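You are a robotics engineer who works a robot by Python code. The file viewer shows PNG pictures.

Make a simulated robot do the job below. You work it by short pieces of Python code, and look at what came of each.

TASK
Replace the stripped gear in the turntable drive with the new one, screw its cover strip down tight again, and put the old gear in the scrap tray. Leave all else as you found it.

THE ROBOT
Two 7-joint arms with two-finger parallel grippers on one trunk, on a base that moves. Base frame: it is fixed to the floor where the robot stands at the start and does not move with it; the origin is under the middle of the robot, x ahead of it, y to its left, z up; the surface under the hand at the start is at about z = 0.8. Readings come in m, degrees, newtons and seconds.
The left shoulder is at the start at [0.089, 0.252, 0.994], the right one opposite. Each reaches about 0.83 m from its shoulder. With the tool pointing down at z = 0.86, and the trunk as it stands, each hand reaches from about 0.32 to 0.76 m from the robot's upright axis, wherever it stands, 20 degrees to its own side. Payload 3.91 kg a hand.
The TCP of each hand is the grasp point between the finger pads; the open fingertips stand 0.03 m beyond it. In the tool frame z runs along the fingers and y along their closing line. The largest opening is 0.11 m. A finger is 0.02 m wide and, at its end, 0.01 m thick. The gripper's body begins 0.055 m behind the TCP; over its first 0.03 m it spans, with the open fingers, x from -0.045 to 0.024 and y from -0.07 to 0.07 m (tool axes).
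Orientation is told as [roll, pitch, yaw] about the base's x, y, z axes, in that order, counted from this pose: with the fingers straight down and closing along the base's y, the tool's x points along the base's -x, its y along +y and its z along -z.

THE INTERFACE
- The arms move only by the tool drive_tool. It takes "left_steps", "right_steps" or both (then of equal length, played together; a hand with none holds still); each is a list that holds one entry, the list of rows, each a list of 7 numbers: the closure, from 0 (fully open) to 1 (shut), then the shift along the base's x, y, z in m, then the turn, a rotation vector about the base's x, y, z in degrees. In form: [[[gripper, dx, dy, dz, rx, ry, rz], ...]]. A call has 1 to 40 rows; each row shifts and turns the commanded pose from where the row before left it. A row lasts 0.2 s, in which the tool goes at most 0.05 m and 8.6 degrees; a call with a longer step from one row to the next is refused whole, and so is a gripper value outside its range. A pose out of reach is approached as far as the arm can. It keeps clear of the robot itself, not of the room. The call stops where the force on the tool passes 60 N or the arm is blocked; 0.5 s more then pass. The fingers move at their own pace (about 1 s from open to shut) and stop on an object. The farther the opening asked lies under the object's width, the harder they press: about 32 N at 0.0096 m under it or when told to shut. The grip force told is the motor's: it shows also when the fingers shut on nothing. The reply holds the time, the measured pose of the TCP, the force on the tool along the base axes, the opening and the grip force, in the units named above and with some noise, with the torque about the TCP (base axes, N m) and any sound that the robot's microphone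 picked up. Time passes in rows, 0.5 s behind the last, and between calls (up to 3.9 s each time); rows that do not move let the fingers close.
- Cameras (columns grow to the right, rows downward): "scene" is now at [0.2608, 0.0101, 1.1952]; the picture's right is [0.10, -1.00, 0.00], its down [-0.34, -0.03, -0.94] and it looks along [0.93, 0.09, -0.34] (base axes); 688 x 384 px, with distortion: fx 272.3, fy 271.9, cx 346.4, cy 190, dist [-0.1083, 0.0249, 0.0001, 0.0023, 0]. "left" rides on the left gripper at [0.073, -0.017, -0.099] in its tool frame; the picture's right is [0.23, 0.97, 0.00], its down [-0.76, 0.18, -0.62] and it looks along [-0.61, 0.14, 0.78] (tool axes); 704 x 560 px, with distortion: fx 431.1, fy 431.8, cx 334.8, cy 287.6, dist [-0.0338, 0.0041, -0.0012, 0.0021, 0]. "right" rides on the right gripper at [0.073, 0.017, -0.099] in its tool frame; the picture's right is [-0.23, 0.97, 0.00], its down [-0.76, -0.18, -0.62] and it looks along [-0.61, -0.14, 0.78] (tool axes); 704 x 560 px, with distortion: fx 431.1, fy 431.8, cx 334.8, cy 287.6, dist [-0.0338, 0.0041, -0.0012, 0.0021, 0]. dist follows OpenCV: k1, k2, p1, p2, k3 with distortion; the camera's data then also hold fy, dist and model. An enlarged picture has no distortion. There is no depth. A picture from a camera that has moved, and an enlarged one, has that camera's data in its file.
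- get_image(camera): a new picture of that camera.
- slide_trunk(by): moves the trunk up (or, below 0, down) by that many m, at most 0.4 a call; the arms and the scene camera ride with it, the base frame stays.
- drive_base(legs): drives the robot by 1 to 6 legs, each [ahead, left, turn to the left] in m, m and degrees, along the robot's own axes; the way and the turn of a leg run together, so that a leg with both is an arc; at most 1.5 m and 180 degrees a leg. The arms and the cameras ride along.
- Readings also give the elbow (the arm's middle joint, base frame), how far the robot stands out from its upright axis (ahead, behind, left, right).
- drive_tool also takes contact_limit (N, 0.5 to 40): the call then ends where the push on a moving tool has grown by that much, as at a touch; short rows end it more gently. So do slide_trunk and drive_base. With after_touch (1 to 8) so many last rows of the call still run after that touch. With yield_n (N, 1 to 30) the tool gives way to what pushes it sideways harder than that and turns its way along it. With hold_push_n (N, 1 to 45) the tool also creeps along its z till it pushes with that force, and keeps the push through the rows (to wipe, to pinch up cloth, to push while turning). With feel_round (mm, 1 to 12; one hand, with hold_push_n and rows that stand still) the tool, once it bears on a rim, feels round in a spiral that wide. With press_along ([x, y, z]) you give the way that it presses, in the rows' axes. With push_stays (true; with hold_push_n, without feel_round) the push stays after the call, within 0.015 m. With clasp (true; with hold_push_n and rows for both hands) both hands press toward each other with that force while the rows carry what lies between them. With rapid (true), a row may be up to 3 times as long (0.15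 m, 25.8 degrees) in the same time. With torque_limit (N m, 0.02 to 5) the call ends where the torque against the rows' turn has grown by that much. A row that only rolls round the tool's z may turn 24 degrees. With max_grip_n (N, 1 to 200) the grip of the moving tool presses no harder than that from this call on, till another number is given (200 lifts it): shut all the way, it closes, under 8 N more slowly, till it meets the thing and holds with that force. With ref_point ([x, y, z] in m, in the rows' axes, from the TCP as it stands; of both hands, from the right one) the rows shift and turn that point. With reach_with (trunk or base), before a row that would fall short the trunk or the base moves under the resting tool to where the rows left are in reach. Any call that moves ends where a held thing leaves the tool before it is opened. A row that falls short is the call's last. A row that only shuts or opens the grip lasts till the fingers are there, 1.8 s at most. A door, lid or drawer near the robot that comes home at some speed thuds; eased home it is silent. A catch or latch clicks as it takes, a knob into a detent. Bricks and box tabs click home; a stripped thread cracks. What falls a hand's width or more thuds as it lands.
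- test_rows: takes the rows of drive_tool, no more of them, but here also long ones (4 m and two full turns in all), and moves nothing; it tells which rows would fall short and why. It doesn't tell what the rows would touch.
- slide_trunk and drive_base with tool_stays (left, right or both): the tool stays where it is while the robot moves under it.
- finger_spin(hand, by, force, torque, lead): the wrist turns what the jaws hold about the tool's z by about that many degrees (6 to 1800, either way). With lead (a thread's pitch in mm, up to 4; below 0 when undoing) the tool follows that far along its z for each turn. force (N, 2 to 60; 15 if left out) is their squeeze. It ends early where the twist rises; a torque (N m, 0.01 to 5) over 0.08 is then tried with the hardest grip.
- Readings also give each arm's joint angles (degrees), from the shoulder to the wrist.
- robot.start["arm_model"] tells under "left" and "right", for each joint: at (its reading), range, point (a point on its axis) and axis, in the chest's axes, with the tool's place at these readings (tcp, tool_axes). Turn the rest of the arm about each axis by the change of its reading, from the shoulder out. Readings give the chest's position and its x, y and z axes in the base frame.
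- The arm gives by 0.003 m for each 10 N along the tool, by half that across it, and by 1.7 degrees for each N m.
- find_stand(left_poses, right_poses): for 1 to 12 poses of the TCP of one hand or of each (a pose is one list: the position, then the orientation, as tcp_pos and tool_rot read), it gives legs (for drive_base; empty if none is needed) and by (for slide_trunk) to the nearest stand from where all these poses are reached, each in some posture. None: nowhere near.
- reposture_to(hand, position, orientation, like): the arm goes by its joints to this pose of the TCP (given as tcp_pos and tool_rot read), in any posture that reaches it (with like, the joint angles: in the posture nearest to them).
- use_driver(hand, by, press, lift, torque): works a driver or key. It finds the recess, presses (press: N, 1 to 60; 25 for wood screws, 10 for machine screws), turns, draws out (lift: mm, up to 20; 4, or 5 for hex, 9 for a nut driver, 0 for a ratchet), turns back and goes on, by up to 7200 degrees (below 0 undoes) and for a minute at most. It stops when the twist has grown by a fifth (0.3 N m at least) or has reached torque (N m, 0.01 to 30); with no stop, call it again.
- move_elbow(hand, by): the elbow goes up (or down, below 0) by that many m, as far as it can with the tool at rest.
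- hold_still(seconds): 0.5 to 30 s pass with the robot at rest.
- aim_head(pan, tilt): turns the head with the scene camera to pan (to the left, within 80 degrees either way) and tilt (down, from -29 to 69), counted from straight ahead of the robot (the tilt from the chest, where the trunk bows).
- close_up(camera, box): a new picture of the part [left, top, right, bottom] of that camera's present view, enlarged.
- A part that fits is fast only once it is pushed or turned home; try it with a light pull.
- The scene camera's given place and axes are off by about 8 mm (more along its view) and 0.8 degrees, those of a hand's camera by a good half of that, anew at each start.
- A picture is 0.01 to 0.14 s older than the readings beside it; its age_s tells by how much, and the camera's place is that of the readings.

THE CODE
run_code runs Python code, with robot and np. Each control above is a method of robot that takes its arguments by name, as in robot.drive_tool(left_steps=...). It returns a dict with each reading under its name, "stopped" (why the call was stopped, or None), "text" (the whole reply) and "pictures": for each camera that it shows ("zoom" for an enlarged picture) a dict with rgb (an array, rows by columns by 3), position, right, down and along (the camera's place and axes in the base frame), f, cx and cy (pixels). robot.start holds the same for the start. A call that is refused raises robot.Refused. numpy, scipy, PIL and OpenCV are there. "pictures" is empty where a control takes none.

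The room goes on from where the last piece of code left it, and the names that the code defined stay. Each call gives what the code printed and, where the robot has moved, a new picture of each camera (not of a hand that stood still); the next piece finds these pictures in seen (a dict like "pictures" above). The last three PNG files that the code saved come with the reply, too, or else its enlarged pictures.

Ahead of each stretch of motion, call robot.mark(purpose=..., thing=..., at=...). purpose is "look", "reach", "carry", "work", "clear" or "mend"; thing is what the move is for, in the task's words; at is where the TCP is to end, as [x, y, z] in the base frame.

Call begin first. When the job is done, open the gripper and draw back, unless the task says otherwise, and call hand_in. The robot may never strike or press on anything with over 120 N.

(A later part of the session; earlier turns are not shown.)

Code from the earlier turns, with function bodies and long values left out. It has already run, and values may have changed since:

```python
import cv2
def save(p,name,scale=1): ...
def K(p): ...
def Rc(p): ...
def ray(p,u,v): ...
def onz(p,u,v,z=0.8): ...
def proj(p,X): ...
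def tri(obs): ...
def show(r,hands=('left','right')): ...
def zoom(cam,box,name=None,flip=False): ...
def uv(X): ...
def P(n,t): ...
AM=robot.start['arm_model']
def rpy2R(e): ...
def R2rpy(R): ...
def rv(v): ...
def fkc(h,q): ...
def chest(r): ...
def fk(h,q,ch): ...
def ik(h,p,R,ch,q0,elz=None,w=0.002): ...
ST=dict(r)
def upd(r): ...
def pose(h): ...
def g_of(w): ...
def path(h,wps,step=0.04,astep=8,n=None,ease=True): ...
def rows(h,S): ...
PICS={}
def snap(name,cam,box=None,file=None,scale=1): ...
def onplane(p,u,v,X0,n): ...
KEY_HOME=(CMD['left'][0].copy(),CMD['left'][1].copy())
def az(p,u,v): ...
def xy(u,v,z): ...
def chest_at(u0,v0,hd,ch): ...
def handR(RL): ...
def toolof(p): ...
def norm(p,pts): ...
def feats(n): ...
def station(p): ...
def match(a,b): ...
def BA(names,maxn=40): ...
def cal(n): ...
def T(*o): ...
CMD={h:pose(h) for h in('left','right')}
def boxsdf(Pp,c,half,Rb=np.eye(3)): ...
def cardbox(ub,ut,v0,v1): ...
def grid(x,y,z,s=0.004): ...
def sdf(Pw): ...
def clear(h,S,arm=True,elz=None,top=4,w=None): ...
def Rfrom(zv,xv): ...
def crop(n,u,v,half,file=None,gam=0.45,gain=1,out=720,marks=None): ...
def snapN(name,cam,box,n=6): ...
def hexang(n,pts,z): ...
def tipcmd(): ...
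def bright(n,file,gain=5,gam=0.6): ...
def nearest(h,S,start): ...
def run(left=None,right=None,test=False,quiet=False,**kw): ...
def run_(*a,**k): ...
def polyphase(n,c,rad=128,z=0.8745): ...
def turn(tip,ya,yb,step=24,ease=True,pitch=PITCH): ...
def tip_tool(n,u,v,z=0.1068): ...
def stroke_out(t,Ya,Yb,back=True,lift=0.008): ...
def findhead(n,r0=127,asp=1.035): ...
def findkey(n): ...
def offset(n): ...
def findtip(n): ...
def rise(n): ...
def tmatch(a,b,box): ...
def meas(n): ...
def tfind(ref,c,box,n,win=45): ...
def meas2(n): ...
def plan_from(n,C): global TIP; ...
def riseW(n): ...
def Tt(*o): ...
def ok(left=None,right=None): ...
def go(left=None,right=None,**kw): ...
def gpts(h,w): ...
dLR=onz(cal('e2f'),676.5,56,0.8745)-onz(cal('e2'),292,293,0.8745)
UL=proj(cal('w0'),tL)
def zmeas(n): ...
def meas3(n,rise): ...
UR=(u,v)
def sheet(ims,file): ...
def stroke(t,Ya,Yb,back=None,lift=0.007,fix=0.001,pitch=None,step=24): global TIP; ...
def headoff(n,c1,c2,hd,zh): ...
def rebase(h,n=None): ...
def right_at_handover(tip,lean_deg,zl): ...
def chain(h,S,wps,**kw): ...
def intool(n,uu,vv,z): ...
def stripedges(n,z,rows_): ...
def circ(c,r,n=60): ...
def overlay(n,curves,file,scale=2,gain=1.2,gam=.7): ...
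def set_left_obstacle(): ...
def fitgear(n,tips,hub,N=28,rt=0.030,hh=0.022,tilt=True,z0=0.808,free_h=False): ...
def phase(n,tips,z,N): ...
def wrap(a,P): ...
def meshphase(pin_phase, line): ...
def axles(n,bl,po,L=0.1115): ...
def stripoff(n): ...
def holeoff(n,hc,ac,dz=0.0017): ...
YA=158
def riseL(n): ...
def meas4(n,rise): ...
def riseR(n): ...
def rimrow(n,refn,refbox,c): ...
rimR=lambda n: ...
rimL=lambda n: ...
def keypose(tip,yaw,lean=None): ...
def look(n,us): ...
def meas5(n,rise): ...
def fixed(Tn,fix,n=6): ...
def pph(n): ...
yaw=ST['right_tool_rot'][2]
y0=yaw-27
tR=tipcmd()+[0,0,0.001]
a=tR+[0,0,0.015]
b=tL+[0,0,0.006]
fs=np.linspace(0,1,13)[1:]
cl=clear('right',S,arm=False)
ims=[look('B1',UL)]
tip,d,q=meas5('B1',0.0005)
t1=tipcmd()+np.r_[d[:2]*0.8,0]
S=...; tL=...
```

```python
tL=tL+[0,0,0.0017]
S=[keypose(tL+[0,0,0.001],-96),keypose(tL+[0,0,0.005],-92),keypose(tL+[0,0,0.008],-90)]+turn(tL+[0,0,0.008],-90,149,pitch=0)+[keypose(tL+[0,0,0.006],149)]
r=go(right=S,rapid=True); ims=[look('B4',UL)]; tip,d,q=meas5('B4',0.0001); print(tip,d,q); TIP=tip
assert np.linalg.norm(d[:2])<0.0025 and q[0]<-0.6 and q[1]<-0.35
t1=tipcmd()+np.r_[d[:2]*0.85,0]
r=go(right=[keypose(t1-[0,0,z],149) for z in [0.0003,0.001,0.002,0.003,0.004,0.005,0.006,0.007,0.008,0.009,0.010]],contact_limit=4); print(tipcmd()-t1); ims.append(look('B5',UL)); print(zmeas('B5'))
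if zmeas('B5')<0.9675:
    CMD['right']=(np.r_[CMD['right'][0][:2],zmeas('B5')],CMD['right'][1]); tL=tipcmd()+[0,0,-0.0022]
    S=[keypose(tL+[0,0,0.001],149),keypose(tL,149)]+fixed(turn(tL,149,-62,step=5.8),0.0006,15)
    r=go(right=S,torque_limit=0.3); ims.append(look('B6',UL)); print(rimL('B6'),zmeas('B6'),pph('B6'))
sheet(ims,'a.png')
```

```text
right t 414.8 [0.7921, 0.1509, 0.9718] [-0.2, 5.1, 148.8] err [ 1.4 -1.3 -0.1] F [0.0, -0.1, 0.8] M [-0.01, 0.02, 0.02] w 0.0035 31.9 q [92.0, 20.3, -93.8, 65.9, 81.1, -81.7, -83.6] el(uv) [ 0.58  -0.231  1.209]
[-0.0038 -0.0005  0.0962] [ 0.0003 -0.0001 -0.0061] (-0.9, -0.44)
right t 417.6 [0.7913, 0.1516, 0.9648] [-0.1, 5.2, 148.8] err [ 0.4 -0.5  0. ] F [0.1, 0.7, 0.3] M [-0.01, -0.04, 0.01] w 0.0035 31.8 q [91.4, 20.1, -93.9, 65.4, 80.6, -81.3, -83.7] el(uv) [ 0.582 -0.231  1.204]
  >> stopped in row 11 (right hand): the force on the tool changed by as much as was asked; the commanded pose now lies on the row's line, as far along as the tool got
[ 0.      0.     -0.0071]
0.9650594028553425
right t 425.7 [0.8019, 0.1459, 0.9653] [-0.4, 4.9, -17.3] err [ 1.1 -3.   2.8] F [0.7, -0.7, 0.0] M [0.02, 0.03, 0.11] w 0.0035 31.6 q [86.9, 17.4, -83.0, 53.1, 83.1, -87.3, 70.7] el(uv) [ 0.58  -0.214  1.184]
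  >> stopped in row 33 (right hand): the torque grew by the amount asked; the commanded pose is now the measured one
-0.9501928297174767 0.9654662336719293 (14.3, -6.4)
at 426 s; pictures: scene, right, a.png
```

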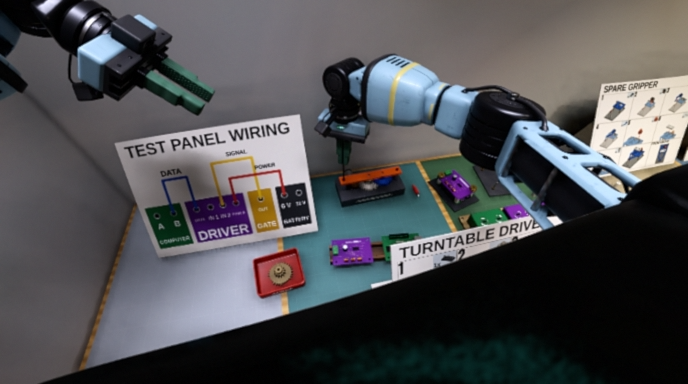

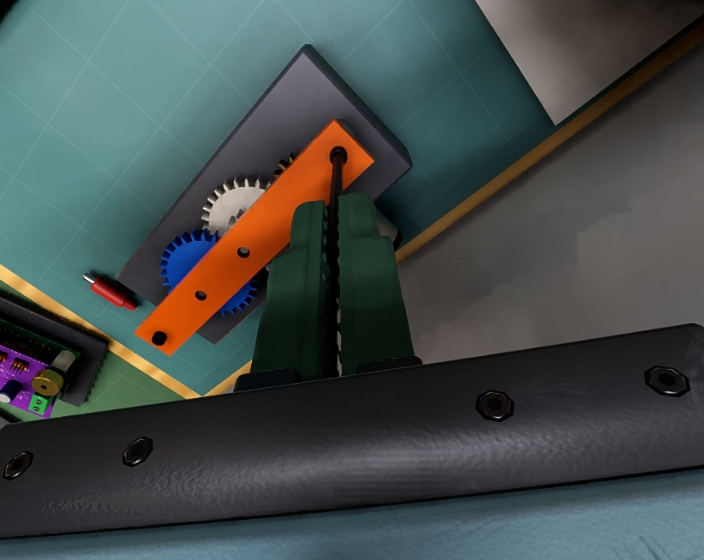

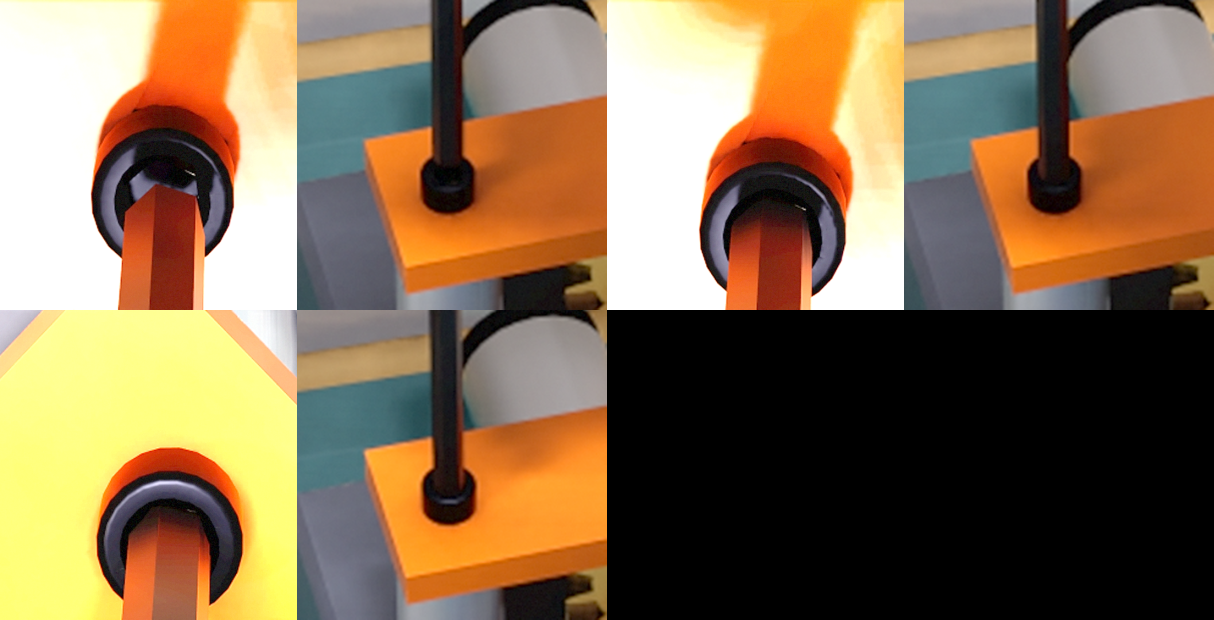

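```python
CMD['right']=pose('right'); yaw=ST['right_tool_rot'][2]; tL=tipcmd(); CMD['right']=keypose(tL,yaw)[:2]; tL=tL+[0,0,-0.002]
S=[keypose(tL,yaw-a) for a in(0,2,4,6,8,10,12,14,15,15,15)]
r=go(right=S,torque_limit=0.42); save(look('B7',UL),'a.png'); print(pph('B7'))
```

```text
right t 428.8 [0.8018, 0.1456, 0.9649] [-0.4, 4.9, -31.7] err [0.  1.7 1.6] F [-0.5, -0.4, 4.7] M [-0.16, 0.0, 0.36] w 0.0036 31.9 q [86.1, 18.4, -81.5, 54.5, 82.2, -86.9, 85.4] el(uv) [ 0.579 -0.221  1.18 ]
  mean F [-0.79, -1.52, 4.4]
(14.6, -3.3)
at 429 s; pictures: scene, right, a.png
```

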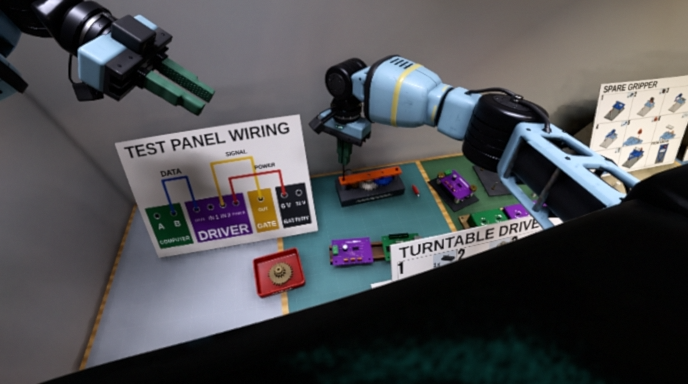

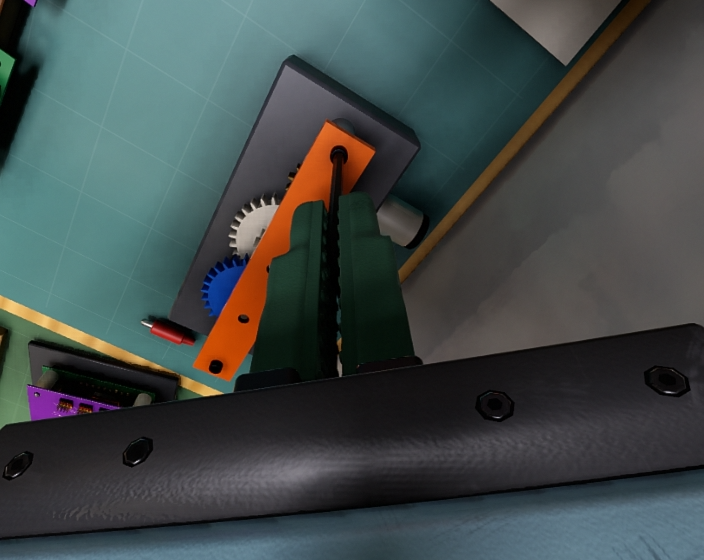

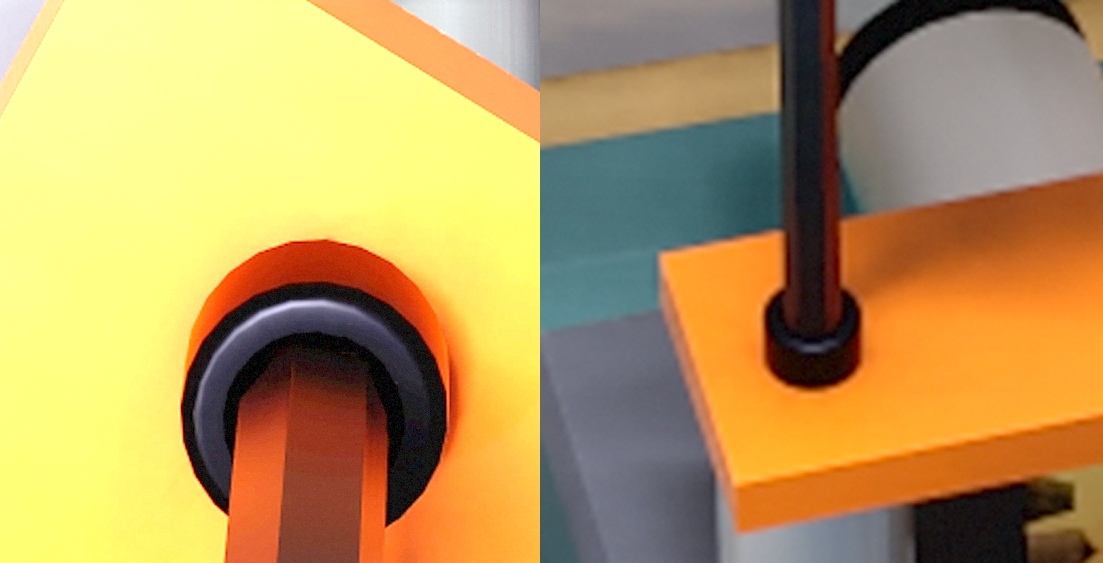

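```python
S=[keypose(tL,yaw-a) for a in(17,19,19.5,19.5,19.5)]
r=go(right=S,torque_limit=0.15); look('B8',UL); print(pph('B8'))
y0=yaw-19.5; tL=tL+[0,0,0.0018]
robot.mark(purpose="clear",thing="hex key",at=keypose(tL+[0,0,0.012],y0+11)[0].tolist())
r=go(right=[keypose(tL,y0+5),keypose(tL+[0,0,0.001],y0+11),keypose(tL+[0,0,0.005],y0+11),keypose(tL+[0,0,0.012],y0+11)])
save(look('B9',UL),'a.png'); (cx,cy,rr),q=findhead('B9',r0=127); print(polyphase('B9',(cx,cy),rr)[1][24],meas5('B9',0))
snapN('B9d','scene',[330,150,415,200],3); bright('B9d','b.png',1.2,.8); snapN('B9h','right',[160,170,330,385],2); bright('B9h','c.png',1.3,.7)
```

```text
right t 429.9 [0.8013, 0.1455, 0.9649] [-0.5, 4.8, -36.3] err [-0.3  1.9  1.6] F [1.4, -1.3, 3.9] M [0.01, 0.13, 0.4] w 0.0036 31.6 q [85.8, 18.8, -81.2, 55.3, 81.7, -86.8, 90.2] el(uv) [ 0.576 -0.222  1.181]
  mean F [1.21, -0.92, 4.26]
(14.5, 7.5)
right t 431.1 [0.8018, 0.1473, 0.978] [-0.4, 4.7, -26.0] err [-0.2  2.9  0.9] F [1.2, 0.3, 0.7] M [0.03, -0.02, 0.02] w 0.0035 31.6 q [86.9, 18.3, -80.8, 54.9, 81.9, -88.7, 80.1] el(uv) [ 0.578 -0.218  1.188]
(np.float64(13.9), np.float64(7.0)) (array([-0.0035, -0.0003,  0.0962]), array([ 0.0001,  0.0001, -0.0117]), (-1.03, -0.44))
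at 431 s; pictures: scene, right, a.png, b.png, c.png
```

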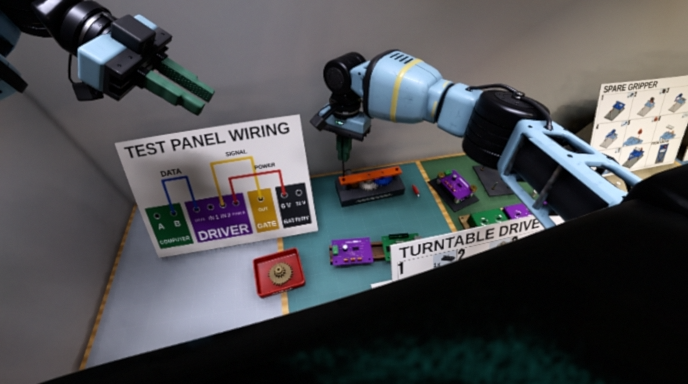

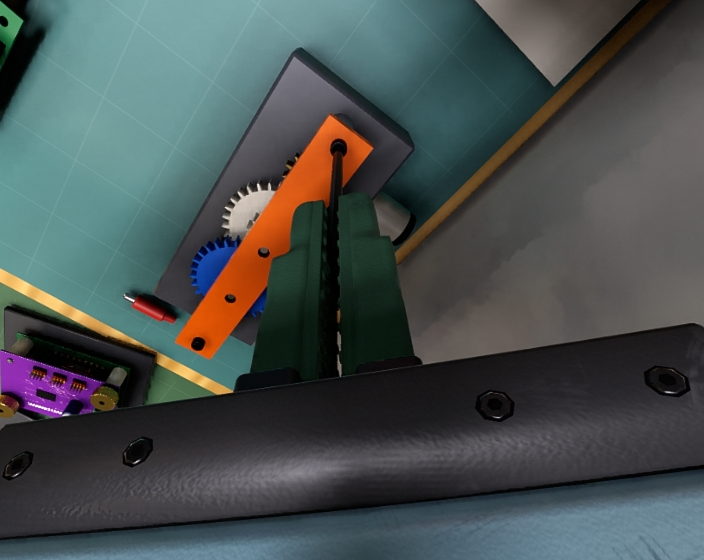

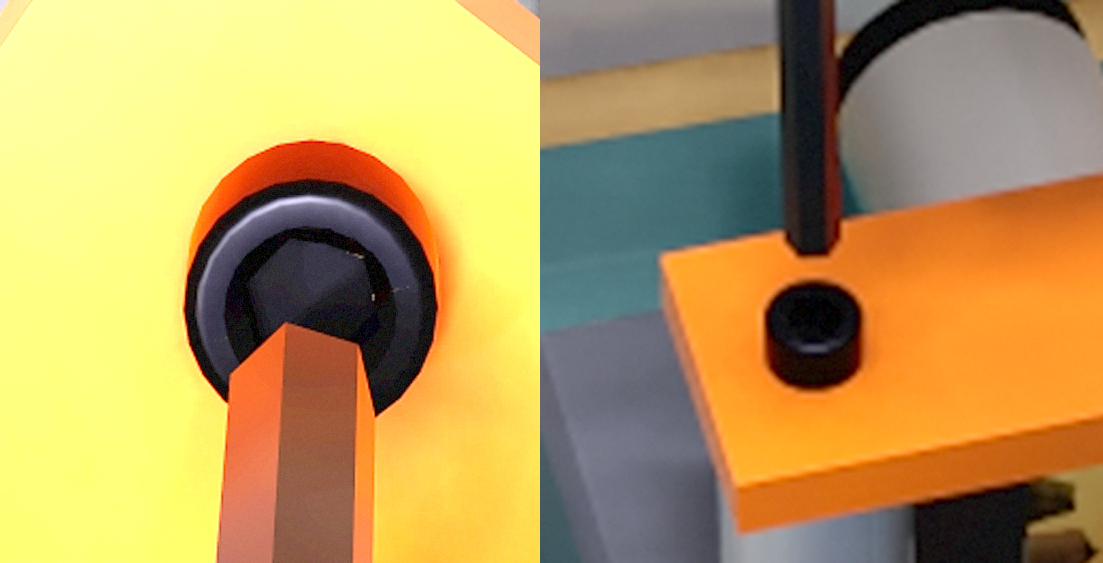

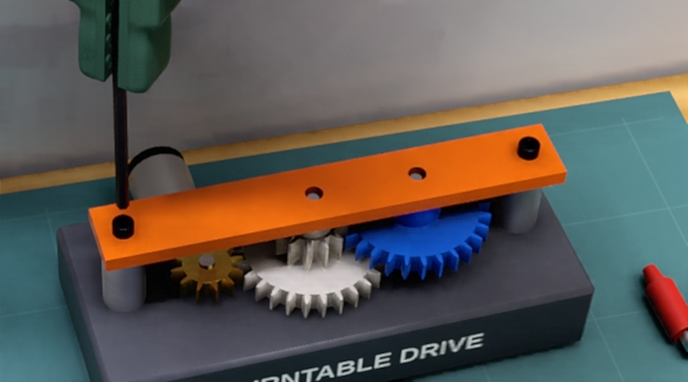

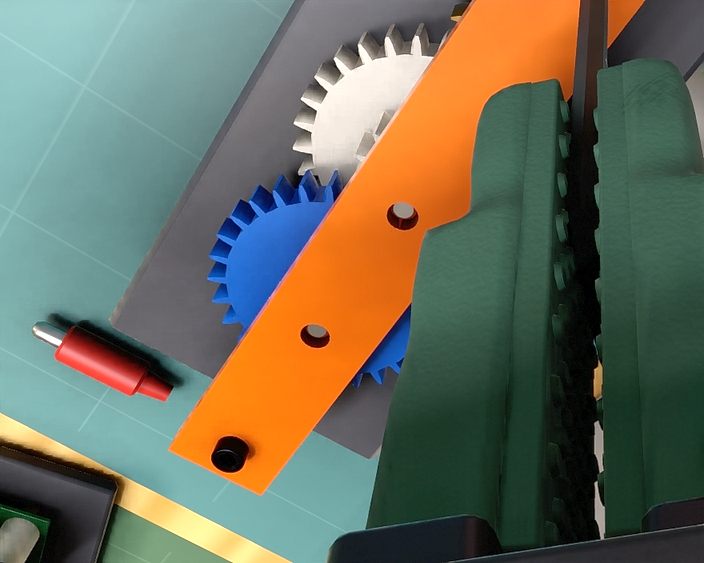

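```python
print('head vs base',riseL('B9'),'strip',[np.linalg.solve(J[:,:2],d) for d,J in stripoff('B9d')])
snapN('B9w','right',[295,105,385,177],2); bright('B9w','a.png',1.3,.7)
print(KEY_HOME[0],uv(KEY_HOME[0]),R2rpy(KEY_HOME[1]))
ch=chest(ST); qL=np.array(ST['left_joint angles'])
for ez in(1.0,1.05,1.1,1.15):
    q,e=ik('left',KEY_HOME[0],KEY_HOME[1],ch,np.array([40,40,-60,95,60,-50,60.]),ez); pts=fk('left',q,ch)[2]; print('key',ez,q.round(),round(e,1),uv(pts[3]),uv(pts[1]))
RP2=Rfrom([0.70,0.15,-0.70],[0,1,0]); CARD_P2=xy(0.785,0.487,0.948)+RP2@np.array([0.0105+0.010,0,-0.012])
for ez in(1.0,1.05,1.1,1.15,1.25,1.33):
    q,e=ik('left',CARD_P2,RP2,ch,np.array([60,30,-60,80,30,-50,0.]),ez); pts=fk('left',q,ch)[2]; print('card',ez,q.round(),round(e,1),uv(pts[3]))
```

```text
head vs base [0.2032 0.4264] strip [array([84.638 , 70.6215]), array([-0.209 ,  0.0317])]
[0.4459 0.3942 0.8309] [0.5196 0.2902 0.8309] [ 0.2  0.2 29.9]
key 1.0 [ 32.  36. -52. 115.  40. -98.  68.] 0.0 [0.3096 0.5142 1.0001] [0.2031 0.3238 1.2531]
key 1.05 [ 47.  43. -71. 115.  49. -88.  78.] 0.0 [0.3494 0.545  1.05  ] [0.2031 0.3238 1.2531]
key 1.1 [ 63.  45. -90. 115.  55. -79.  86.] 0.0 [0.3872 0.5567 1.0999] [0.2031 0.3238 1.2531]
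key 1.15 [  79.   43. -109.  115.   60.  -68.   93.] 0.0 [0.4234 0.5528 1.1499] [0.2031 0.3238 1.2531]
card 1.0 [ 36.  27. -11.  91.  19. -68. -81.] 0.0 [0.3469 0.4881 1.0003]
card 1.05 [ 43.  41. -31.  91.  27. -62. -65.] 0.0 [0.3442 0.5485 1.0501]
card 1.1 [ 53.  50. -51.  91.  31. -56. -52.] 0.0 [0.3512 0.5812 1.1001]
card 1.15 [ 68.  55. -74.  91.  35. -50. -41.] 0.0 [0.3637 0.598  1.15  ]
card 1.25 [ 103.   52. -124.   91.   36.  -37.  -14.] 0.0 [0.4028 0.5917 1.2498]
card 1.33 [ 116.   43. -147.   91.   30.  -29.    7.] 0.0 [0.4322 0.5621 1.3016]
at 431 s; pictures: a.png
```

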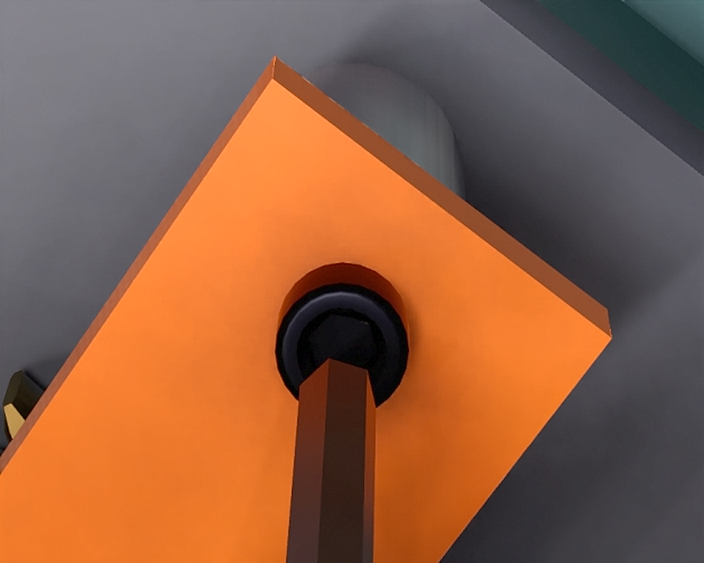

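```python
for zh in(0.8725,0.8735): print(zh,headoff('B9w',(273,78),(611,337),(342.5,350),zh))
ref=tmatch('i1s','B9s',(222,212,270,262)); print(ref,'motor',tmatch('i1s','B9s',(385,80,470,125)),'strip front corner',tmatch('i1s','B9s',(312,285,350,305)),'back corner',tmatch('i1s','B9s',(282,190,310,212)),'head',tmatch('i1s','B9s',(333,222,382,258)))
a=(np.clip(PICS['i1s']['avg']*1.5/255,0,1)**.6*255).astype(np.uint8); b=(np.clip(PICS['B9s']['avg']*1.5/255,0,1)**.6*255).astype(np.uint8)
b=cv2.warpAffine(b,np.float32([[1,0,-ref[0]],[0,1,-ref[1]]]),(688,382)); im=np.hstack([a[60:,200:520],b[60:,200:520]]); im=cv2.resize(im,None,fx=2.4,fy=2.4,interpolation=cv2.INTER_CUBIC); im[::48,::3]=255; save(im,'a.png')
snapN('B9l','left',[480,0,620,60],2); bright('B9l','b.png',1.2,.8)
```

```text
0.8725 [26.13 -0.6  -9.79]
0.8735 [26.13 -0.76 -9.54]
[-3.9755 -3.2073] motor [-4.9943 -3.7516] strip front corner [-3.6403 -8.7922] back corner [-2.9091 -7.8214] head [-4.9665 -4.8022]
at 431 s; pictures: a.png, b.png
```

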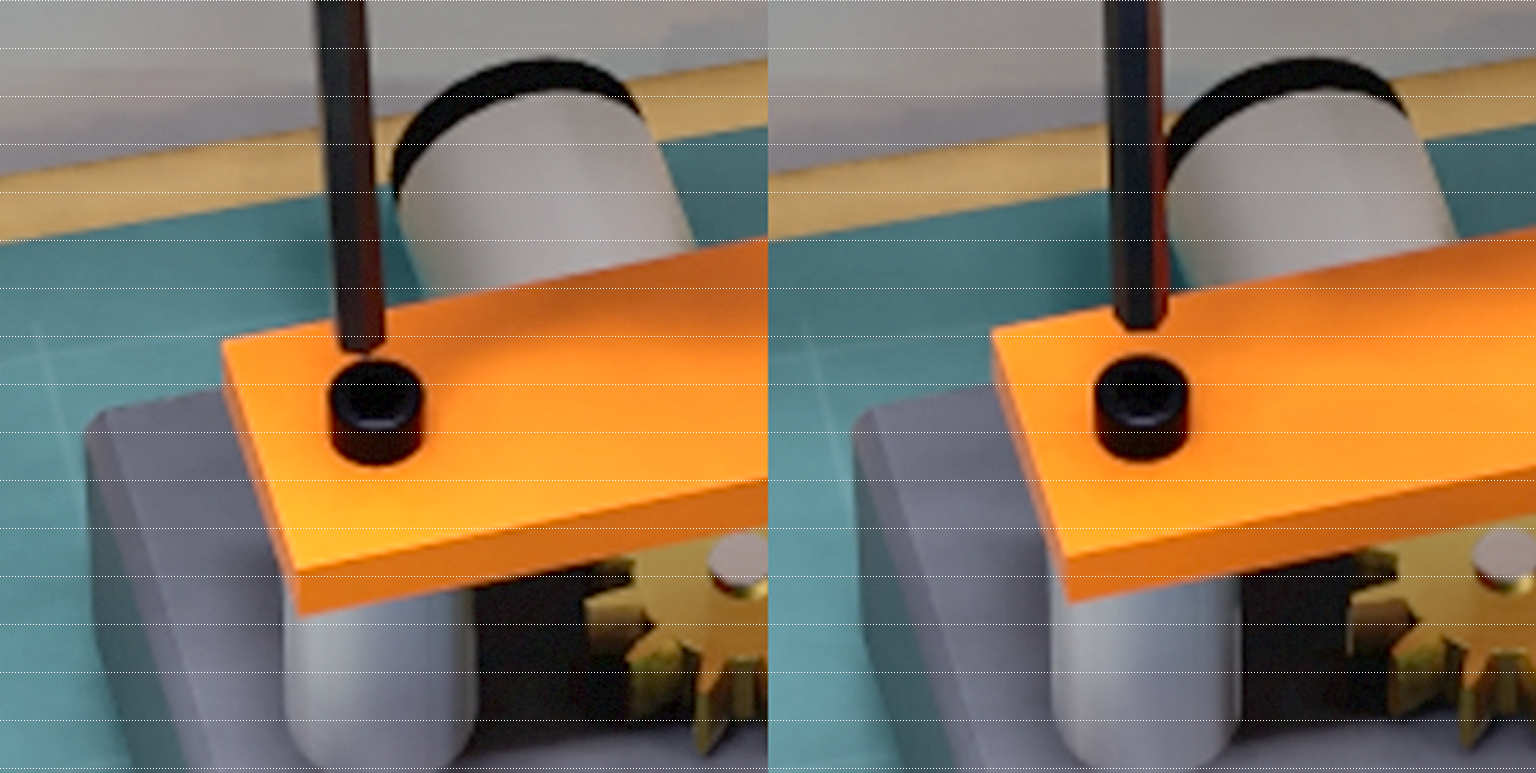

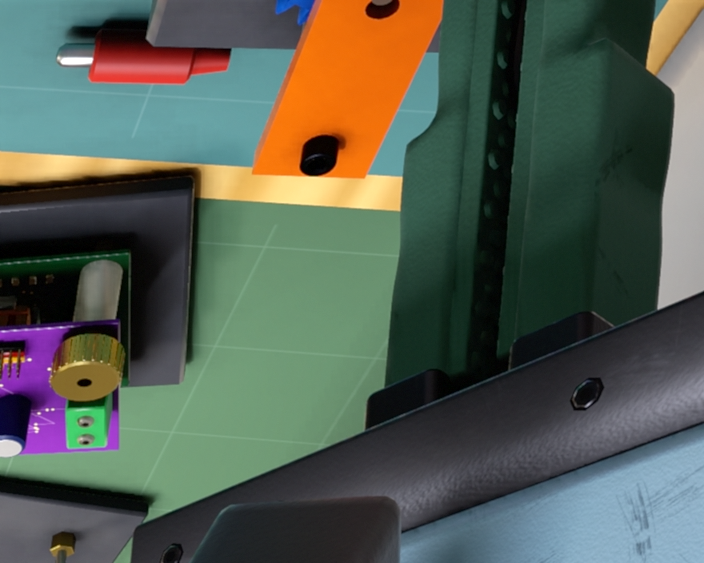

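```python
snap('s0','scene',file='s0.png',scale=2)
rebase('right'); rebase('left')
RLh=CMD['left'][1].copy(); pLh=CMD['left'][0]+RLh[:,2]*0.07
pR2,RR2=right_at_handover(TIP,5.5,0.027)
print(CMD, pLh, pR2, R2rpy(RR2))
S=path('right',[(CMD['right'][0]+[0,0,0.025],None,None)],step=0.015)
S=chain('right',S,[(pR2,RR2,None)])
print(len(S)); ok(right=S); print(clear('right',S,elz=1.2))
snap('l0','left',file='l0.png'); snap('r0','right',file='r0.png')
```

```text
{'left': (array([0.6191, 0.353 , 1.2432]), array([[ 0.0423,  0.9977, -0.0527],
       [ 0.6374, -0.0676, -0.7676],
       [-0.7694, -0.0011, -0.6388]])), 'right': (array([0.8017, 0.1463, 0.9775]), array([[-0.8966,  0.4352, -0.0816],
       [ 0.4334,  0.9003,  0.0394],
       [ 0.0906,  0.    , -0.9959]]))} [0.6154 0.2992 1.1985] [0.6164 0.2332 1.2364] [39.8339  4.2928 -0.357 ]
10
([(('rail', 'W'), (0.0256, 0)), (('rail', 'wall'), (0.0281, 0)), (('wrist', 'wall'), (0.034, 0)), (('motor', 'wall'), (0.0425, 1))], [86.0, 25.0, -49.0, 107.0, 87.0, -87.0, 97.0])
at 431 s; pictures: scene, s0.png, l0.png, r0.png
```

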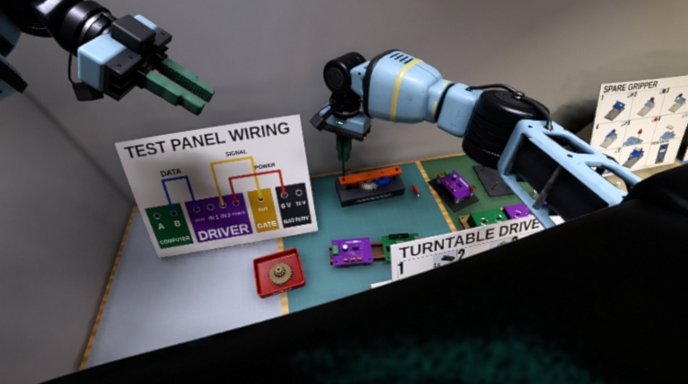

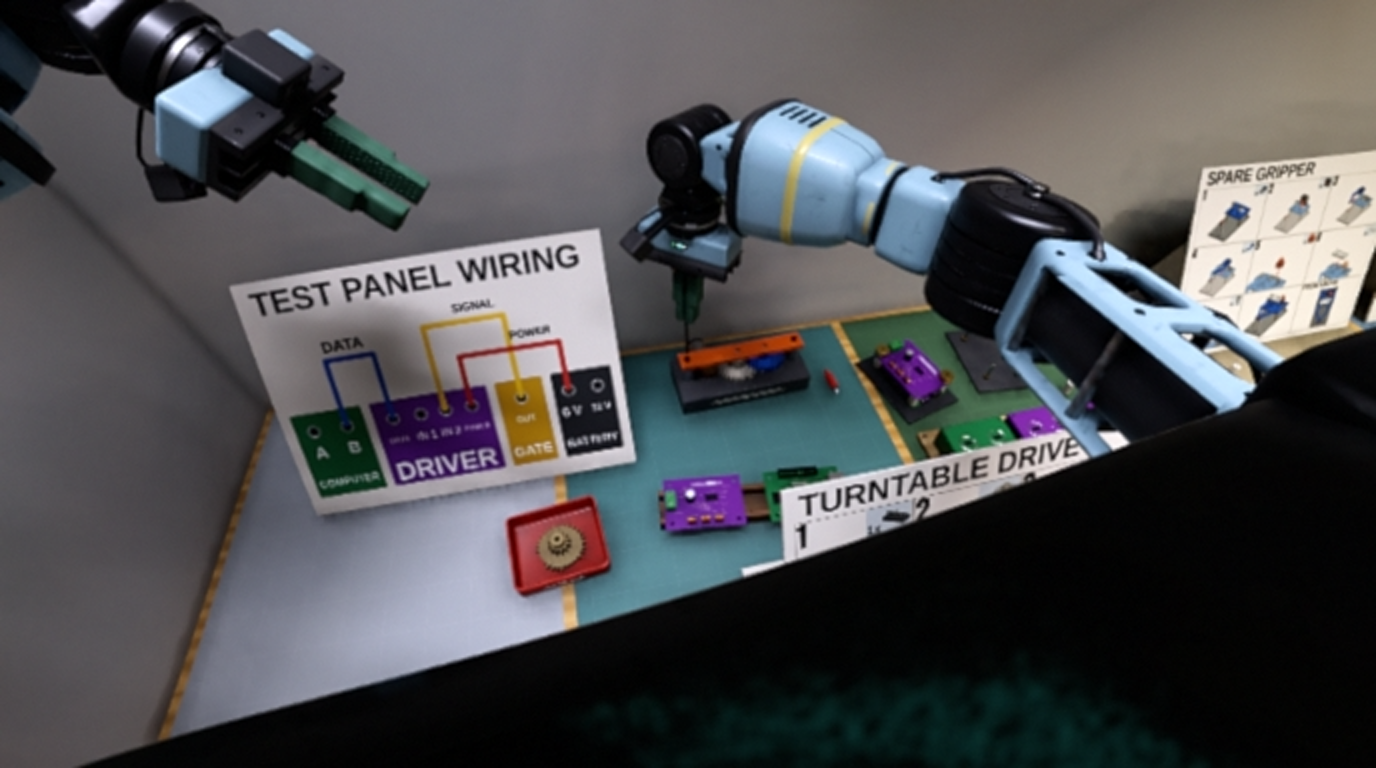

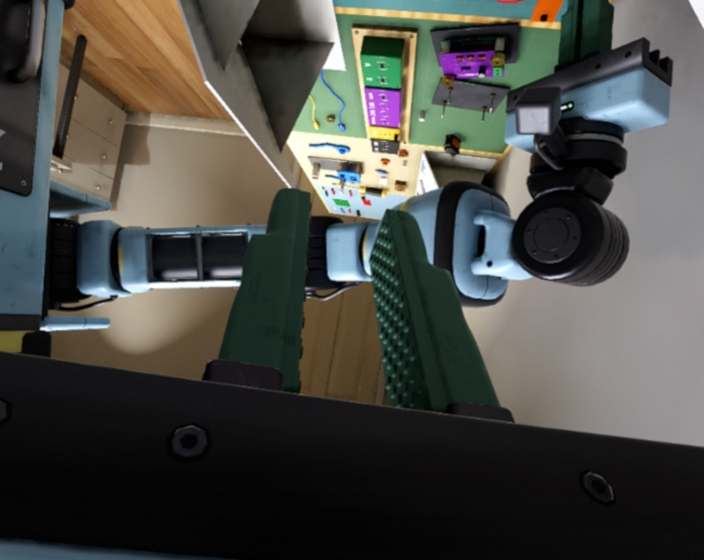

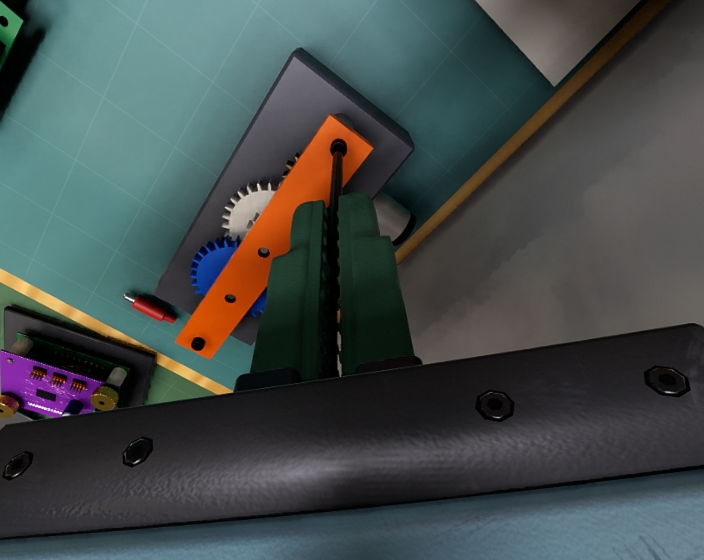

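```python
tips=np.array([p_+R_@TIP for p_,R_,_ in S]); print({o:round(float(d.min()),3) for o,d in sdf(tips).items()})
robot.mark(purpose='carry',thing='hex key',at=pR2.tolist())
r=go(right=S)
print(pose('right')[0],ST['right_tool_rot'],ST['right_elbow'])
snap('hz','left',[240,80,440,300],'hz.png')
```

```text
{'W': 0.047, 'TT': 0.253, 'tray': 0.204, 'din': 0.139, 'panel': 0.281, 'stack': 0.302, 'wall': 0.102, 'lwall': 0.453}
right t 433.5 [0.6161, 0.2351, 1.236] [39.6, 4.0, -0.8] err [-0.3  1.9 -0.4] F [-0.1, 0.1, 0.5] M [-0.03, -0.03, -0.01] w 0.0035 32.0 q [94.6, 30.3, -61.0, 106.8, 93.7, -76.8, 96.8] el(uv) [ 0.572 -0.29   1.243]
[0.6161 0.2351 1.236 ] [39.6, 4.0, -0.8] [0.6203, -0.1619, 1.243]
at 434 s; pictures: scene, right, hz.png
```

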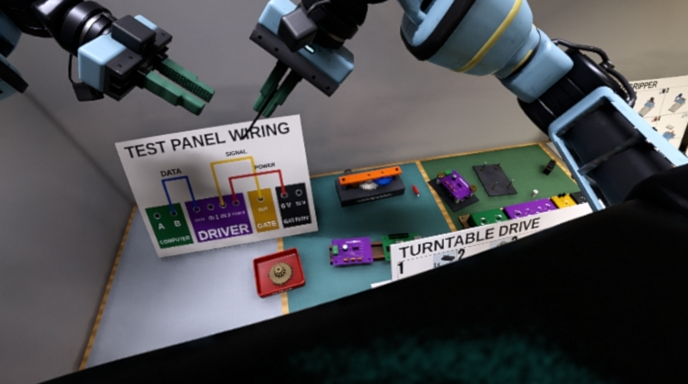

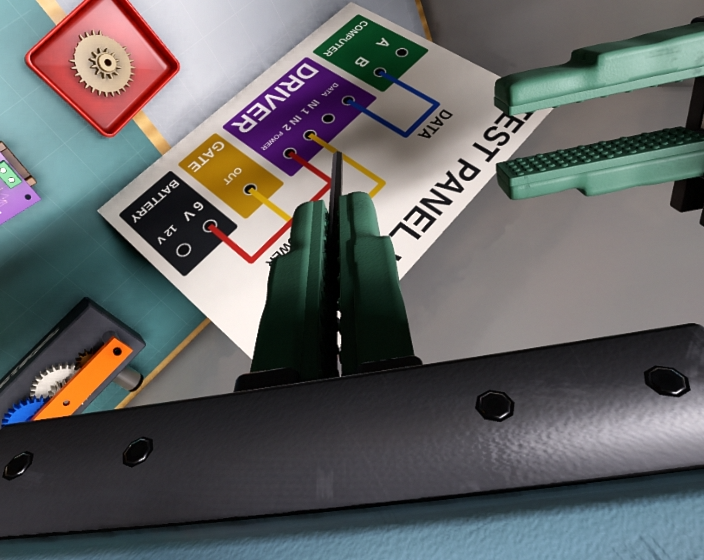

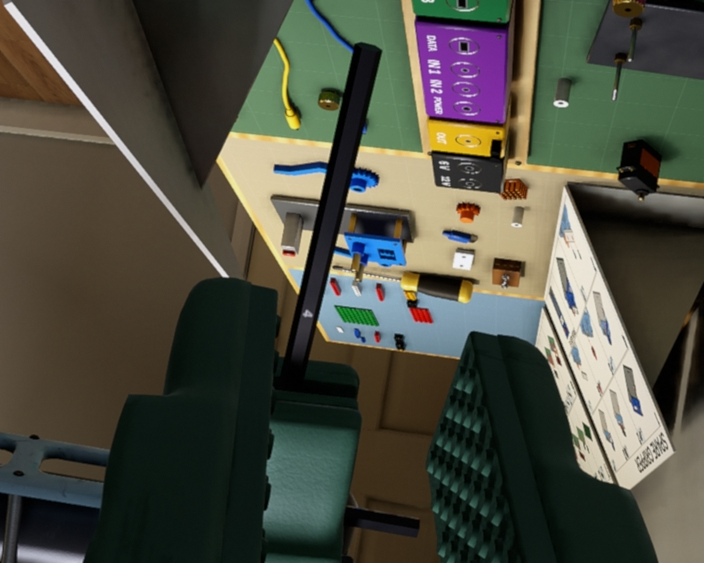

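```python
snap('hr','right',[270,110,410,230],'hr.png')
hzp=cal('hz')
tipw=pLh+RLh@np.array([0.025,0,0.027])
print('pred tip',proj(hzp,tipw),'pred shank',proj(hzp,pLh+RLh@np.array([-0.035,0,0.027])))
for dy in(-0.001,-0.002,-0.003):
    print(dy,proj(hzp,pLh+RLh@np.array([0.025,dy,0.027])),proj(hzp,pLh+RLh@np.array([-0.035,dy,0.027])))
pr_,Rr_=pose('right'); print('tip by right',RLh.T@(pr_+Rr_@TIP-pLh))
print('in right zoom',proj(cal('hr'),tipw), proj(cal('hr'),pr_+Rr_@TIP))
```

```text
pred tip [387.6785  38.3518] pred shank [309.6324 360.5949]
-0.001 [381.6291  36.8765] [304.5612 359.5971]
-0.002 [375.5694  35.3987] [299.4828 358.5979]
-0.003 [369.4995  33.9184] [294.3974 357.5973]
tip by right [0.0265 0.0004 0.0261]
in right zoom [324.6206 223.1237] [334.334 220.808]
at 434 s; pictures: hr.png
```

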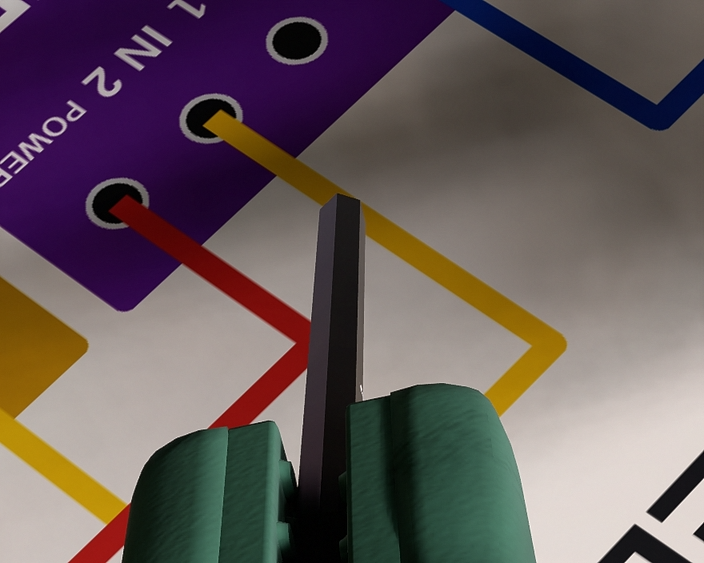

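```python
pLg=pLh+RLh@np.array([0,-0.002,-0.0005])
S=[(pLg-RLh[:,2]*d_,RLh,g_of(0.02)) for d_ in (0.055,0.03,0.01,0,0)]
robot.mark(purpose='reach',thing='hex key',at=pLg.tolist())
r=go(left=S+[(pLg,RLh,1.0)]*2)
print(ST['left_grip_width'],ST['left_contact_force'],ST['right_contact_force'])
snap('hz2','left',[240,80,440,300],'hz2.png')
```

```text
left t 435.4 [0.6148, 0.3001, 1.1987] [-0.1, -50.0, -93.9] err [ 1.3  0.3 -0.1] F [0.7, 0.3, 0.3] M [0.0, 0.09, 0.03] w 0.0036 32.0 q [102.9, 32.4, -83.7, 86.3, 135.6, -72.2, -61.9] el(uv) [0.481 0.506 1.27 ]
  mean F [0.08, 0.06, -0.09]
0.0036 [0.7, 0.3, 0.3] [-0.8, 0.6, 0.7]
at 435 s; pictures: scene, left, hz2.png
```

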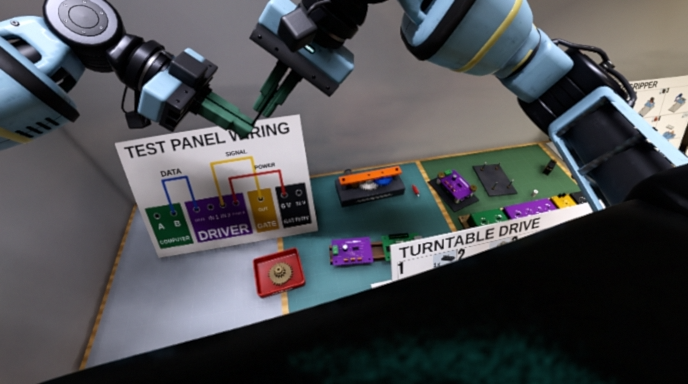

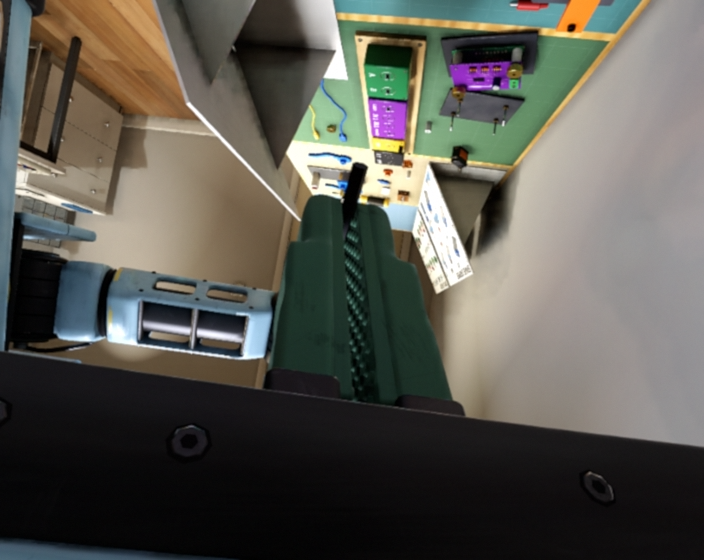

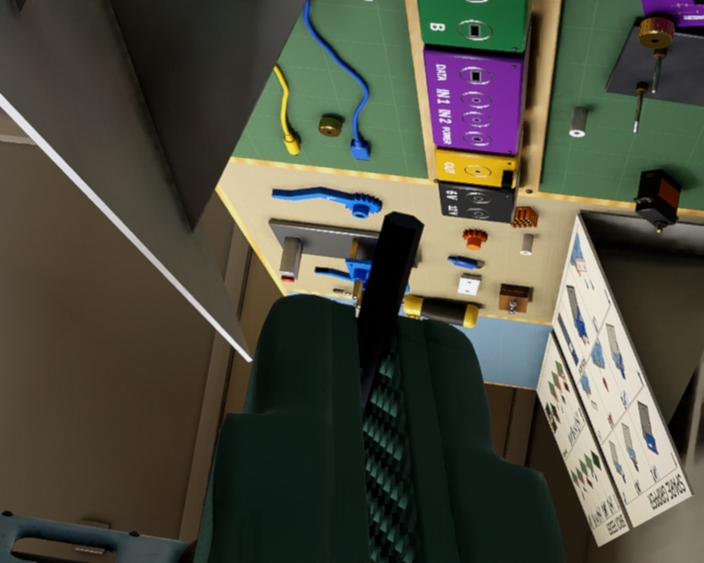

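```python
print(CARD_P2,uv(CARD_P2),R2rpy(RP2))
print(AM['left']['range'])
```

```text
[0.649  0.6588 0.9586] [0.7744 0.5055 0.9586] [ 45.3251   6.081  -71.5845]
[[-66.0, 170.0], [-23.0, 147.0], [-147.0, 147.0], [2.0, 144.0], [-164.0, 164.0], [-115.0, 115.0], [-172.0, 172.0]]
at 435 s; pictures: none, as the robot has not moved
```

```python
c0_,C0_=chest(ST); bx_,by_,bh_=ST['robot x, y, heading']
def chest_at(u0,v0,hd,dz=0):
    Rz_=rv([0,0,hd-bh_]); b_=xy(u0,v0,0)
    return b_+Rz_@(c0_-np.array([bx_,by_,0]))+[0,0,dz],Rz_@C0_
qL=np.array(ST['left_joint angles'])
for st_ in [(0.211,0.072,18.4),(0.17,0.0,18.4),(0.15,-0.02,18.4),(0.15,-0.02,10),(0.12,-0.02,5),(0.10,-0.03,0),(0.14,-0.05,12.3)]:
    ch_=chest_at(*st_); print(st_,'shoulder',uv(fk('left',qL,ch_)[2][1]).round(3))
    for nm,(p_,R_) in {'key':KEY_HOME,'card':(CARD_P2,RP2)}.items():
        o_=[]
        for ez in(1.3,1.2,1.1,1.0):
            q_,e_=ik('left',p_,R_,ch_,np.array([40,40,-40,90,90,-50,-30.]),ez); el_=uv(fk('left',q_,ch_)[2][3])
            o_.append((round(e_,1),el_.round(2).tolist()))
        print('  ',nm,o_)
print(robot.find_stand(left_poses=[KEY_HOME[0].tolist()+list(R2rpy(KEY_HOME[1])),CARD_P2.tolist()+list(R2rpy(RP2))])['text'])
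```

```text
(0.211, 0.072, 18.4) shoulder [0.203 0.324 1.253]
   key [(np.float64(0.0), [0.5, 0.47, 1.27]), (np.float64(0.0), [0.46, 0.53, 1.2]), (np.float64(0.0), [0.39, 0.56, 1.1]), (np.float64(0.0), [0.31, 0.51, 1.0])]
   card [(np.float64(0.0), [0.43, 0.56, 1.3]), (np.float64(0.0), [0.38, 0.6, 1.2]), (np.float64(0.0), [0.35, 0.58, 1.1]), (np.float64(0.0), [0.35, 0.49, 1.0])]
(0.17, 0.0, 18.4) shoulder [0.162 0.252 1.253]
   key [(np.float64(0.0), [0.43, 0.45, 1.27]), (np.float64(0.0), [0.38, 0.5, 1.2]), (np.float64(0.0), [0.31, 0.51, 1.1]), (np.float64(0.0), [0.26, 0.45, 1.0])]
   card [(np.float64(0.0), [0.4, 0.48, 1.28]), (np.float64(0.0), [0.36, 0.52, 1.2]), (np.float64(0.0), [0.33, 0.49, 1.1]), (np.float64(0.0), [0.37, 0.35, 1.01])]
(0.15, -0.02, 18.4) shoulder [0.142 0.232 1.253]
   key [(np.float64(0.0), [0.41, 0.44, 1.27]), (np.float64(0.0), [0.36, 0.48, 1.2]), (np.float64(0.0), [0.3, 0.49, 1.1]), (np.float64(0.0), [0.24, 0.42, 1.0])]
   card [(np.float64(0.0), [0.39, 0.45, 1.27]), (np.float64(0.0), [0.35, 0.49, 1.2]), (np.float64(0.0), [0.33, 0.46, 1.1]), (np.float64(0.0), [0.37, 0.34, 1.04])]
(0.15, -0.02, 10) shoulder [0.178 0.23  1.253]
   key [(np.float64(0.0), [0.42, 0.46, 1.26]), (np.float64(0.0), [0.38, 0.5, 1.2]), (np.float64(0.0), [0.31, 0.5, 1.1]), (np.float64(0.0), [0.25, 0.44, 1.0])]
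   card [(np.float64(0.0), [0.4, 0.48, 1.28]), (np.float64(0.0), [0.35, 0.51, 1.2]), (np.float64(0.0), [0.33, 0.48, 1.1]), (np.float64(0.0), [0.38, 0.34, 1.01])]
(0.12, -0.02, 5) shoulder [0.17  0.227 1.253]
   key [(np.float64(0.0), [0.41, 0.46, 1.26]), (np.float64(0.0), [0.37, 0.49, 1.2]), (np.float64(0.0), [0.3, 0.49, 1.1]), (np.float64(0.0), [0.25, 0.43, 1.0])]
   card [(np.float64(0.0), [0.39, 0.48, 1.27]), (np.float64(0.0), [0.35, 0.5, 1.2]), (np.float64(0.0), [0.33, 0.48, 1.1]), (np.float64(0.0), [0.38, 0.34, 1.02])]
(0.1, -0.03, 0) shoulder [0.172 0.212 1.253]
   key [(np.float64(0.0), [0.4, 0.45, 1.25]), (np.float64(0.0), [0.36, 0.48, 1.2]), (np.float64(0.0), [0.29, 0.48, 1.1]), (np.float64(0.0), [0.24, 0.42, 1.0])]
   card [(np.float64(0.0), [0.39, 0.47, 1.27]), (np.float64(0.0), [0.35, 0.49, 1.2]), (np.float64(0.0), [0.33, 0.46, 1.1]), (np.float64(0.0), [0.38, 0.33, 1.02])]
(0.14, -0.05, 12.3) shoulder [0.158 0.201 1.253]
   key [(np.float64(0.0), [0.39, 0.44, 1.26]), (np.float64(0.0), [0.35, 0.47, 1.2]), (np.float64(0.0), [0.28, 0.47, 1.1]), (np.float64(0.0), [0.24, 0.41, 1.0])]
   card [(np.float64(0.0), [0.39, 0.44, 1.27]), (np.float64(0.0), [0.35, 0.47, 1.2]), (np.float64(0.0), [0.34, 0.44, 1.1]), (np.float64(0.0), [0.38, 0.33, 1.03])]
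legs: []
by: 0.0
at 435 s; pictures: scene
```

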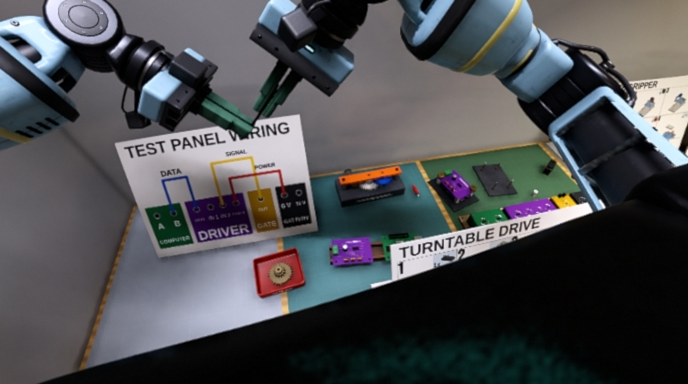

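```python
pr_,Rr_=CMD['right']
S=[(pr_,Rr_,g_of(0.02))]+[(pr_-Rr_[:,2]*d_+np.array([0,-e_,0]),Rr_,g_of(w_)) for d_,e_,w_ in((0.012,0,0.02),(0.035,0,0.02),(0.06,0.005,0.04),(0.075,0.03,0.07),(0.08,0.06,0.09))]
robot.mark(purpose='clear',thing='hex key',at=S[-1][0].tolist())
r=go(right=S)
print(ST['left_grip_width'],ST['right_grip_width'])
snap('ks','scene',[190,60,330,160],'ks.png')
```

```text
right t 437.5 [0.6186, 0.1233, 1.2982] [39.7, 4.0, -0.9] err [-2.1  1.4  0.6] F [-1.0, 0.2, 0.6] M [-0.02, 0.01, -0.03] w 0.0902 0.1 q [97.8, 45.2, -52.2, 111.9, 107.6, -84.4, 92.3] el(uv) [ 0.526 -0.369  1.265]
0.0036 0.0902
at 437 s; pictures: scene, right, ks.png
```

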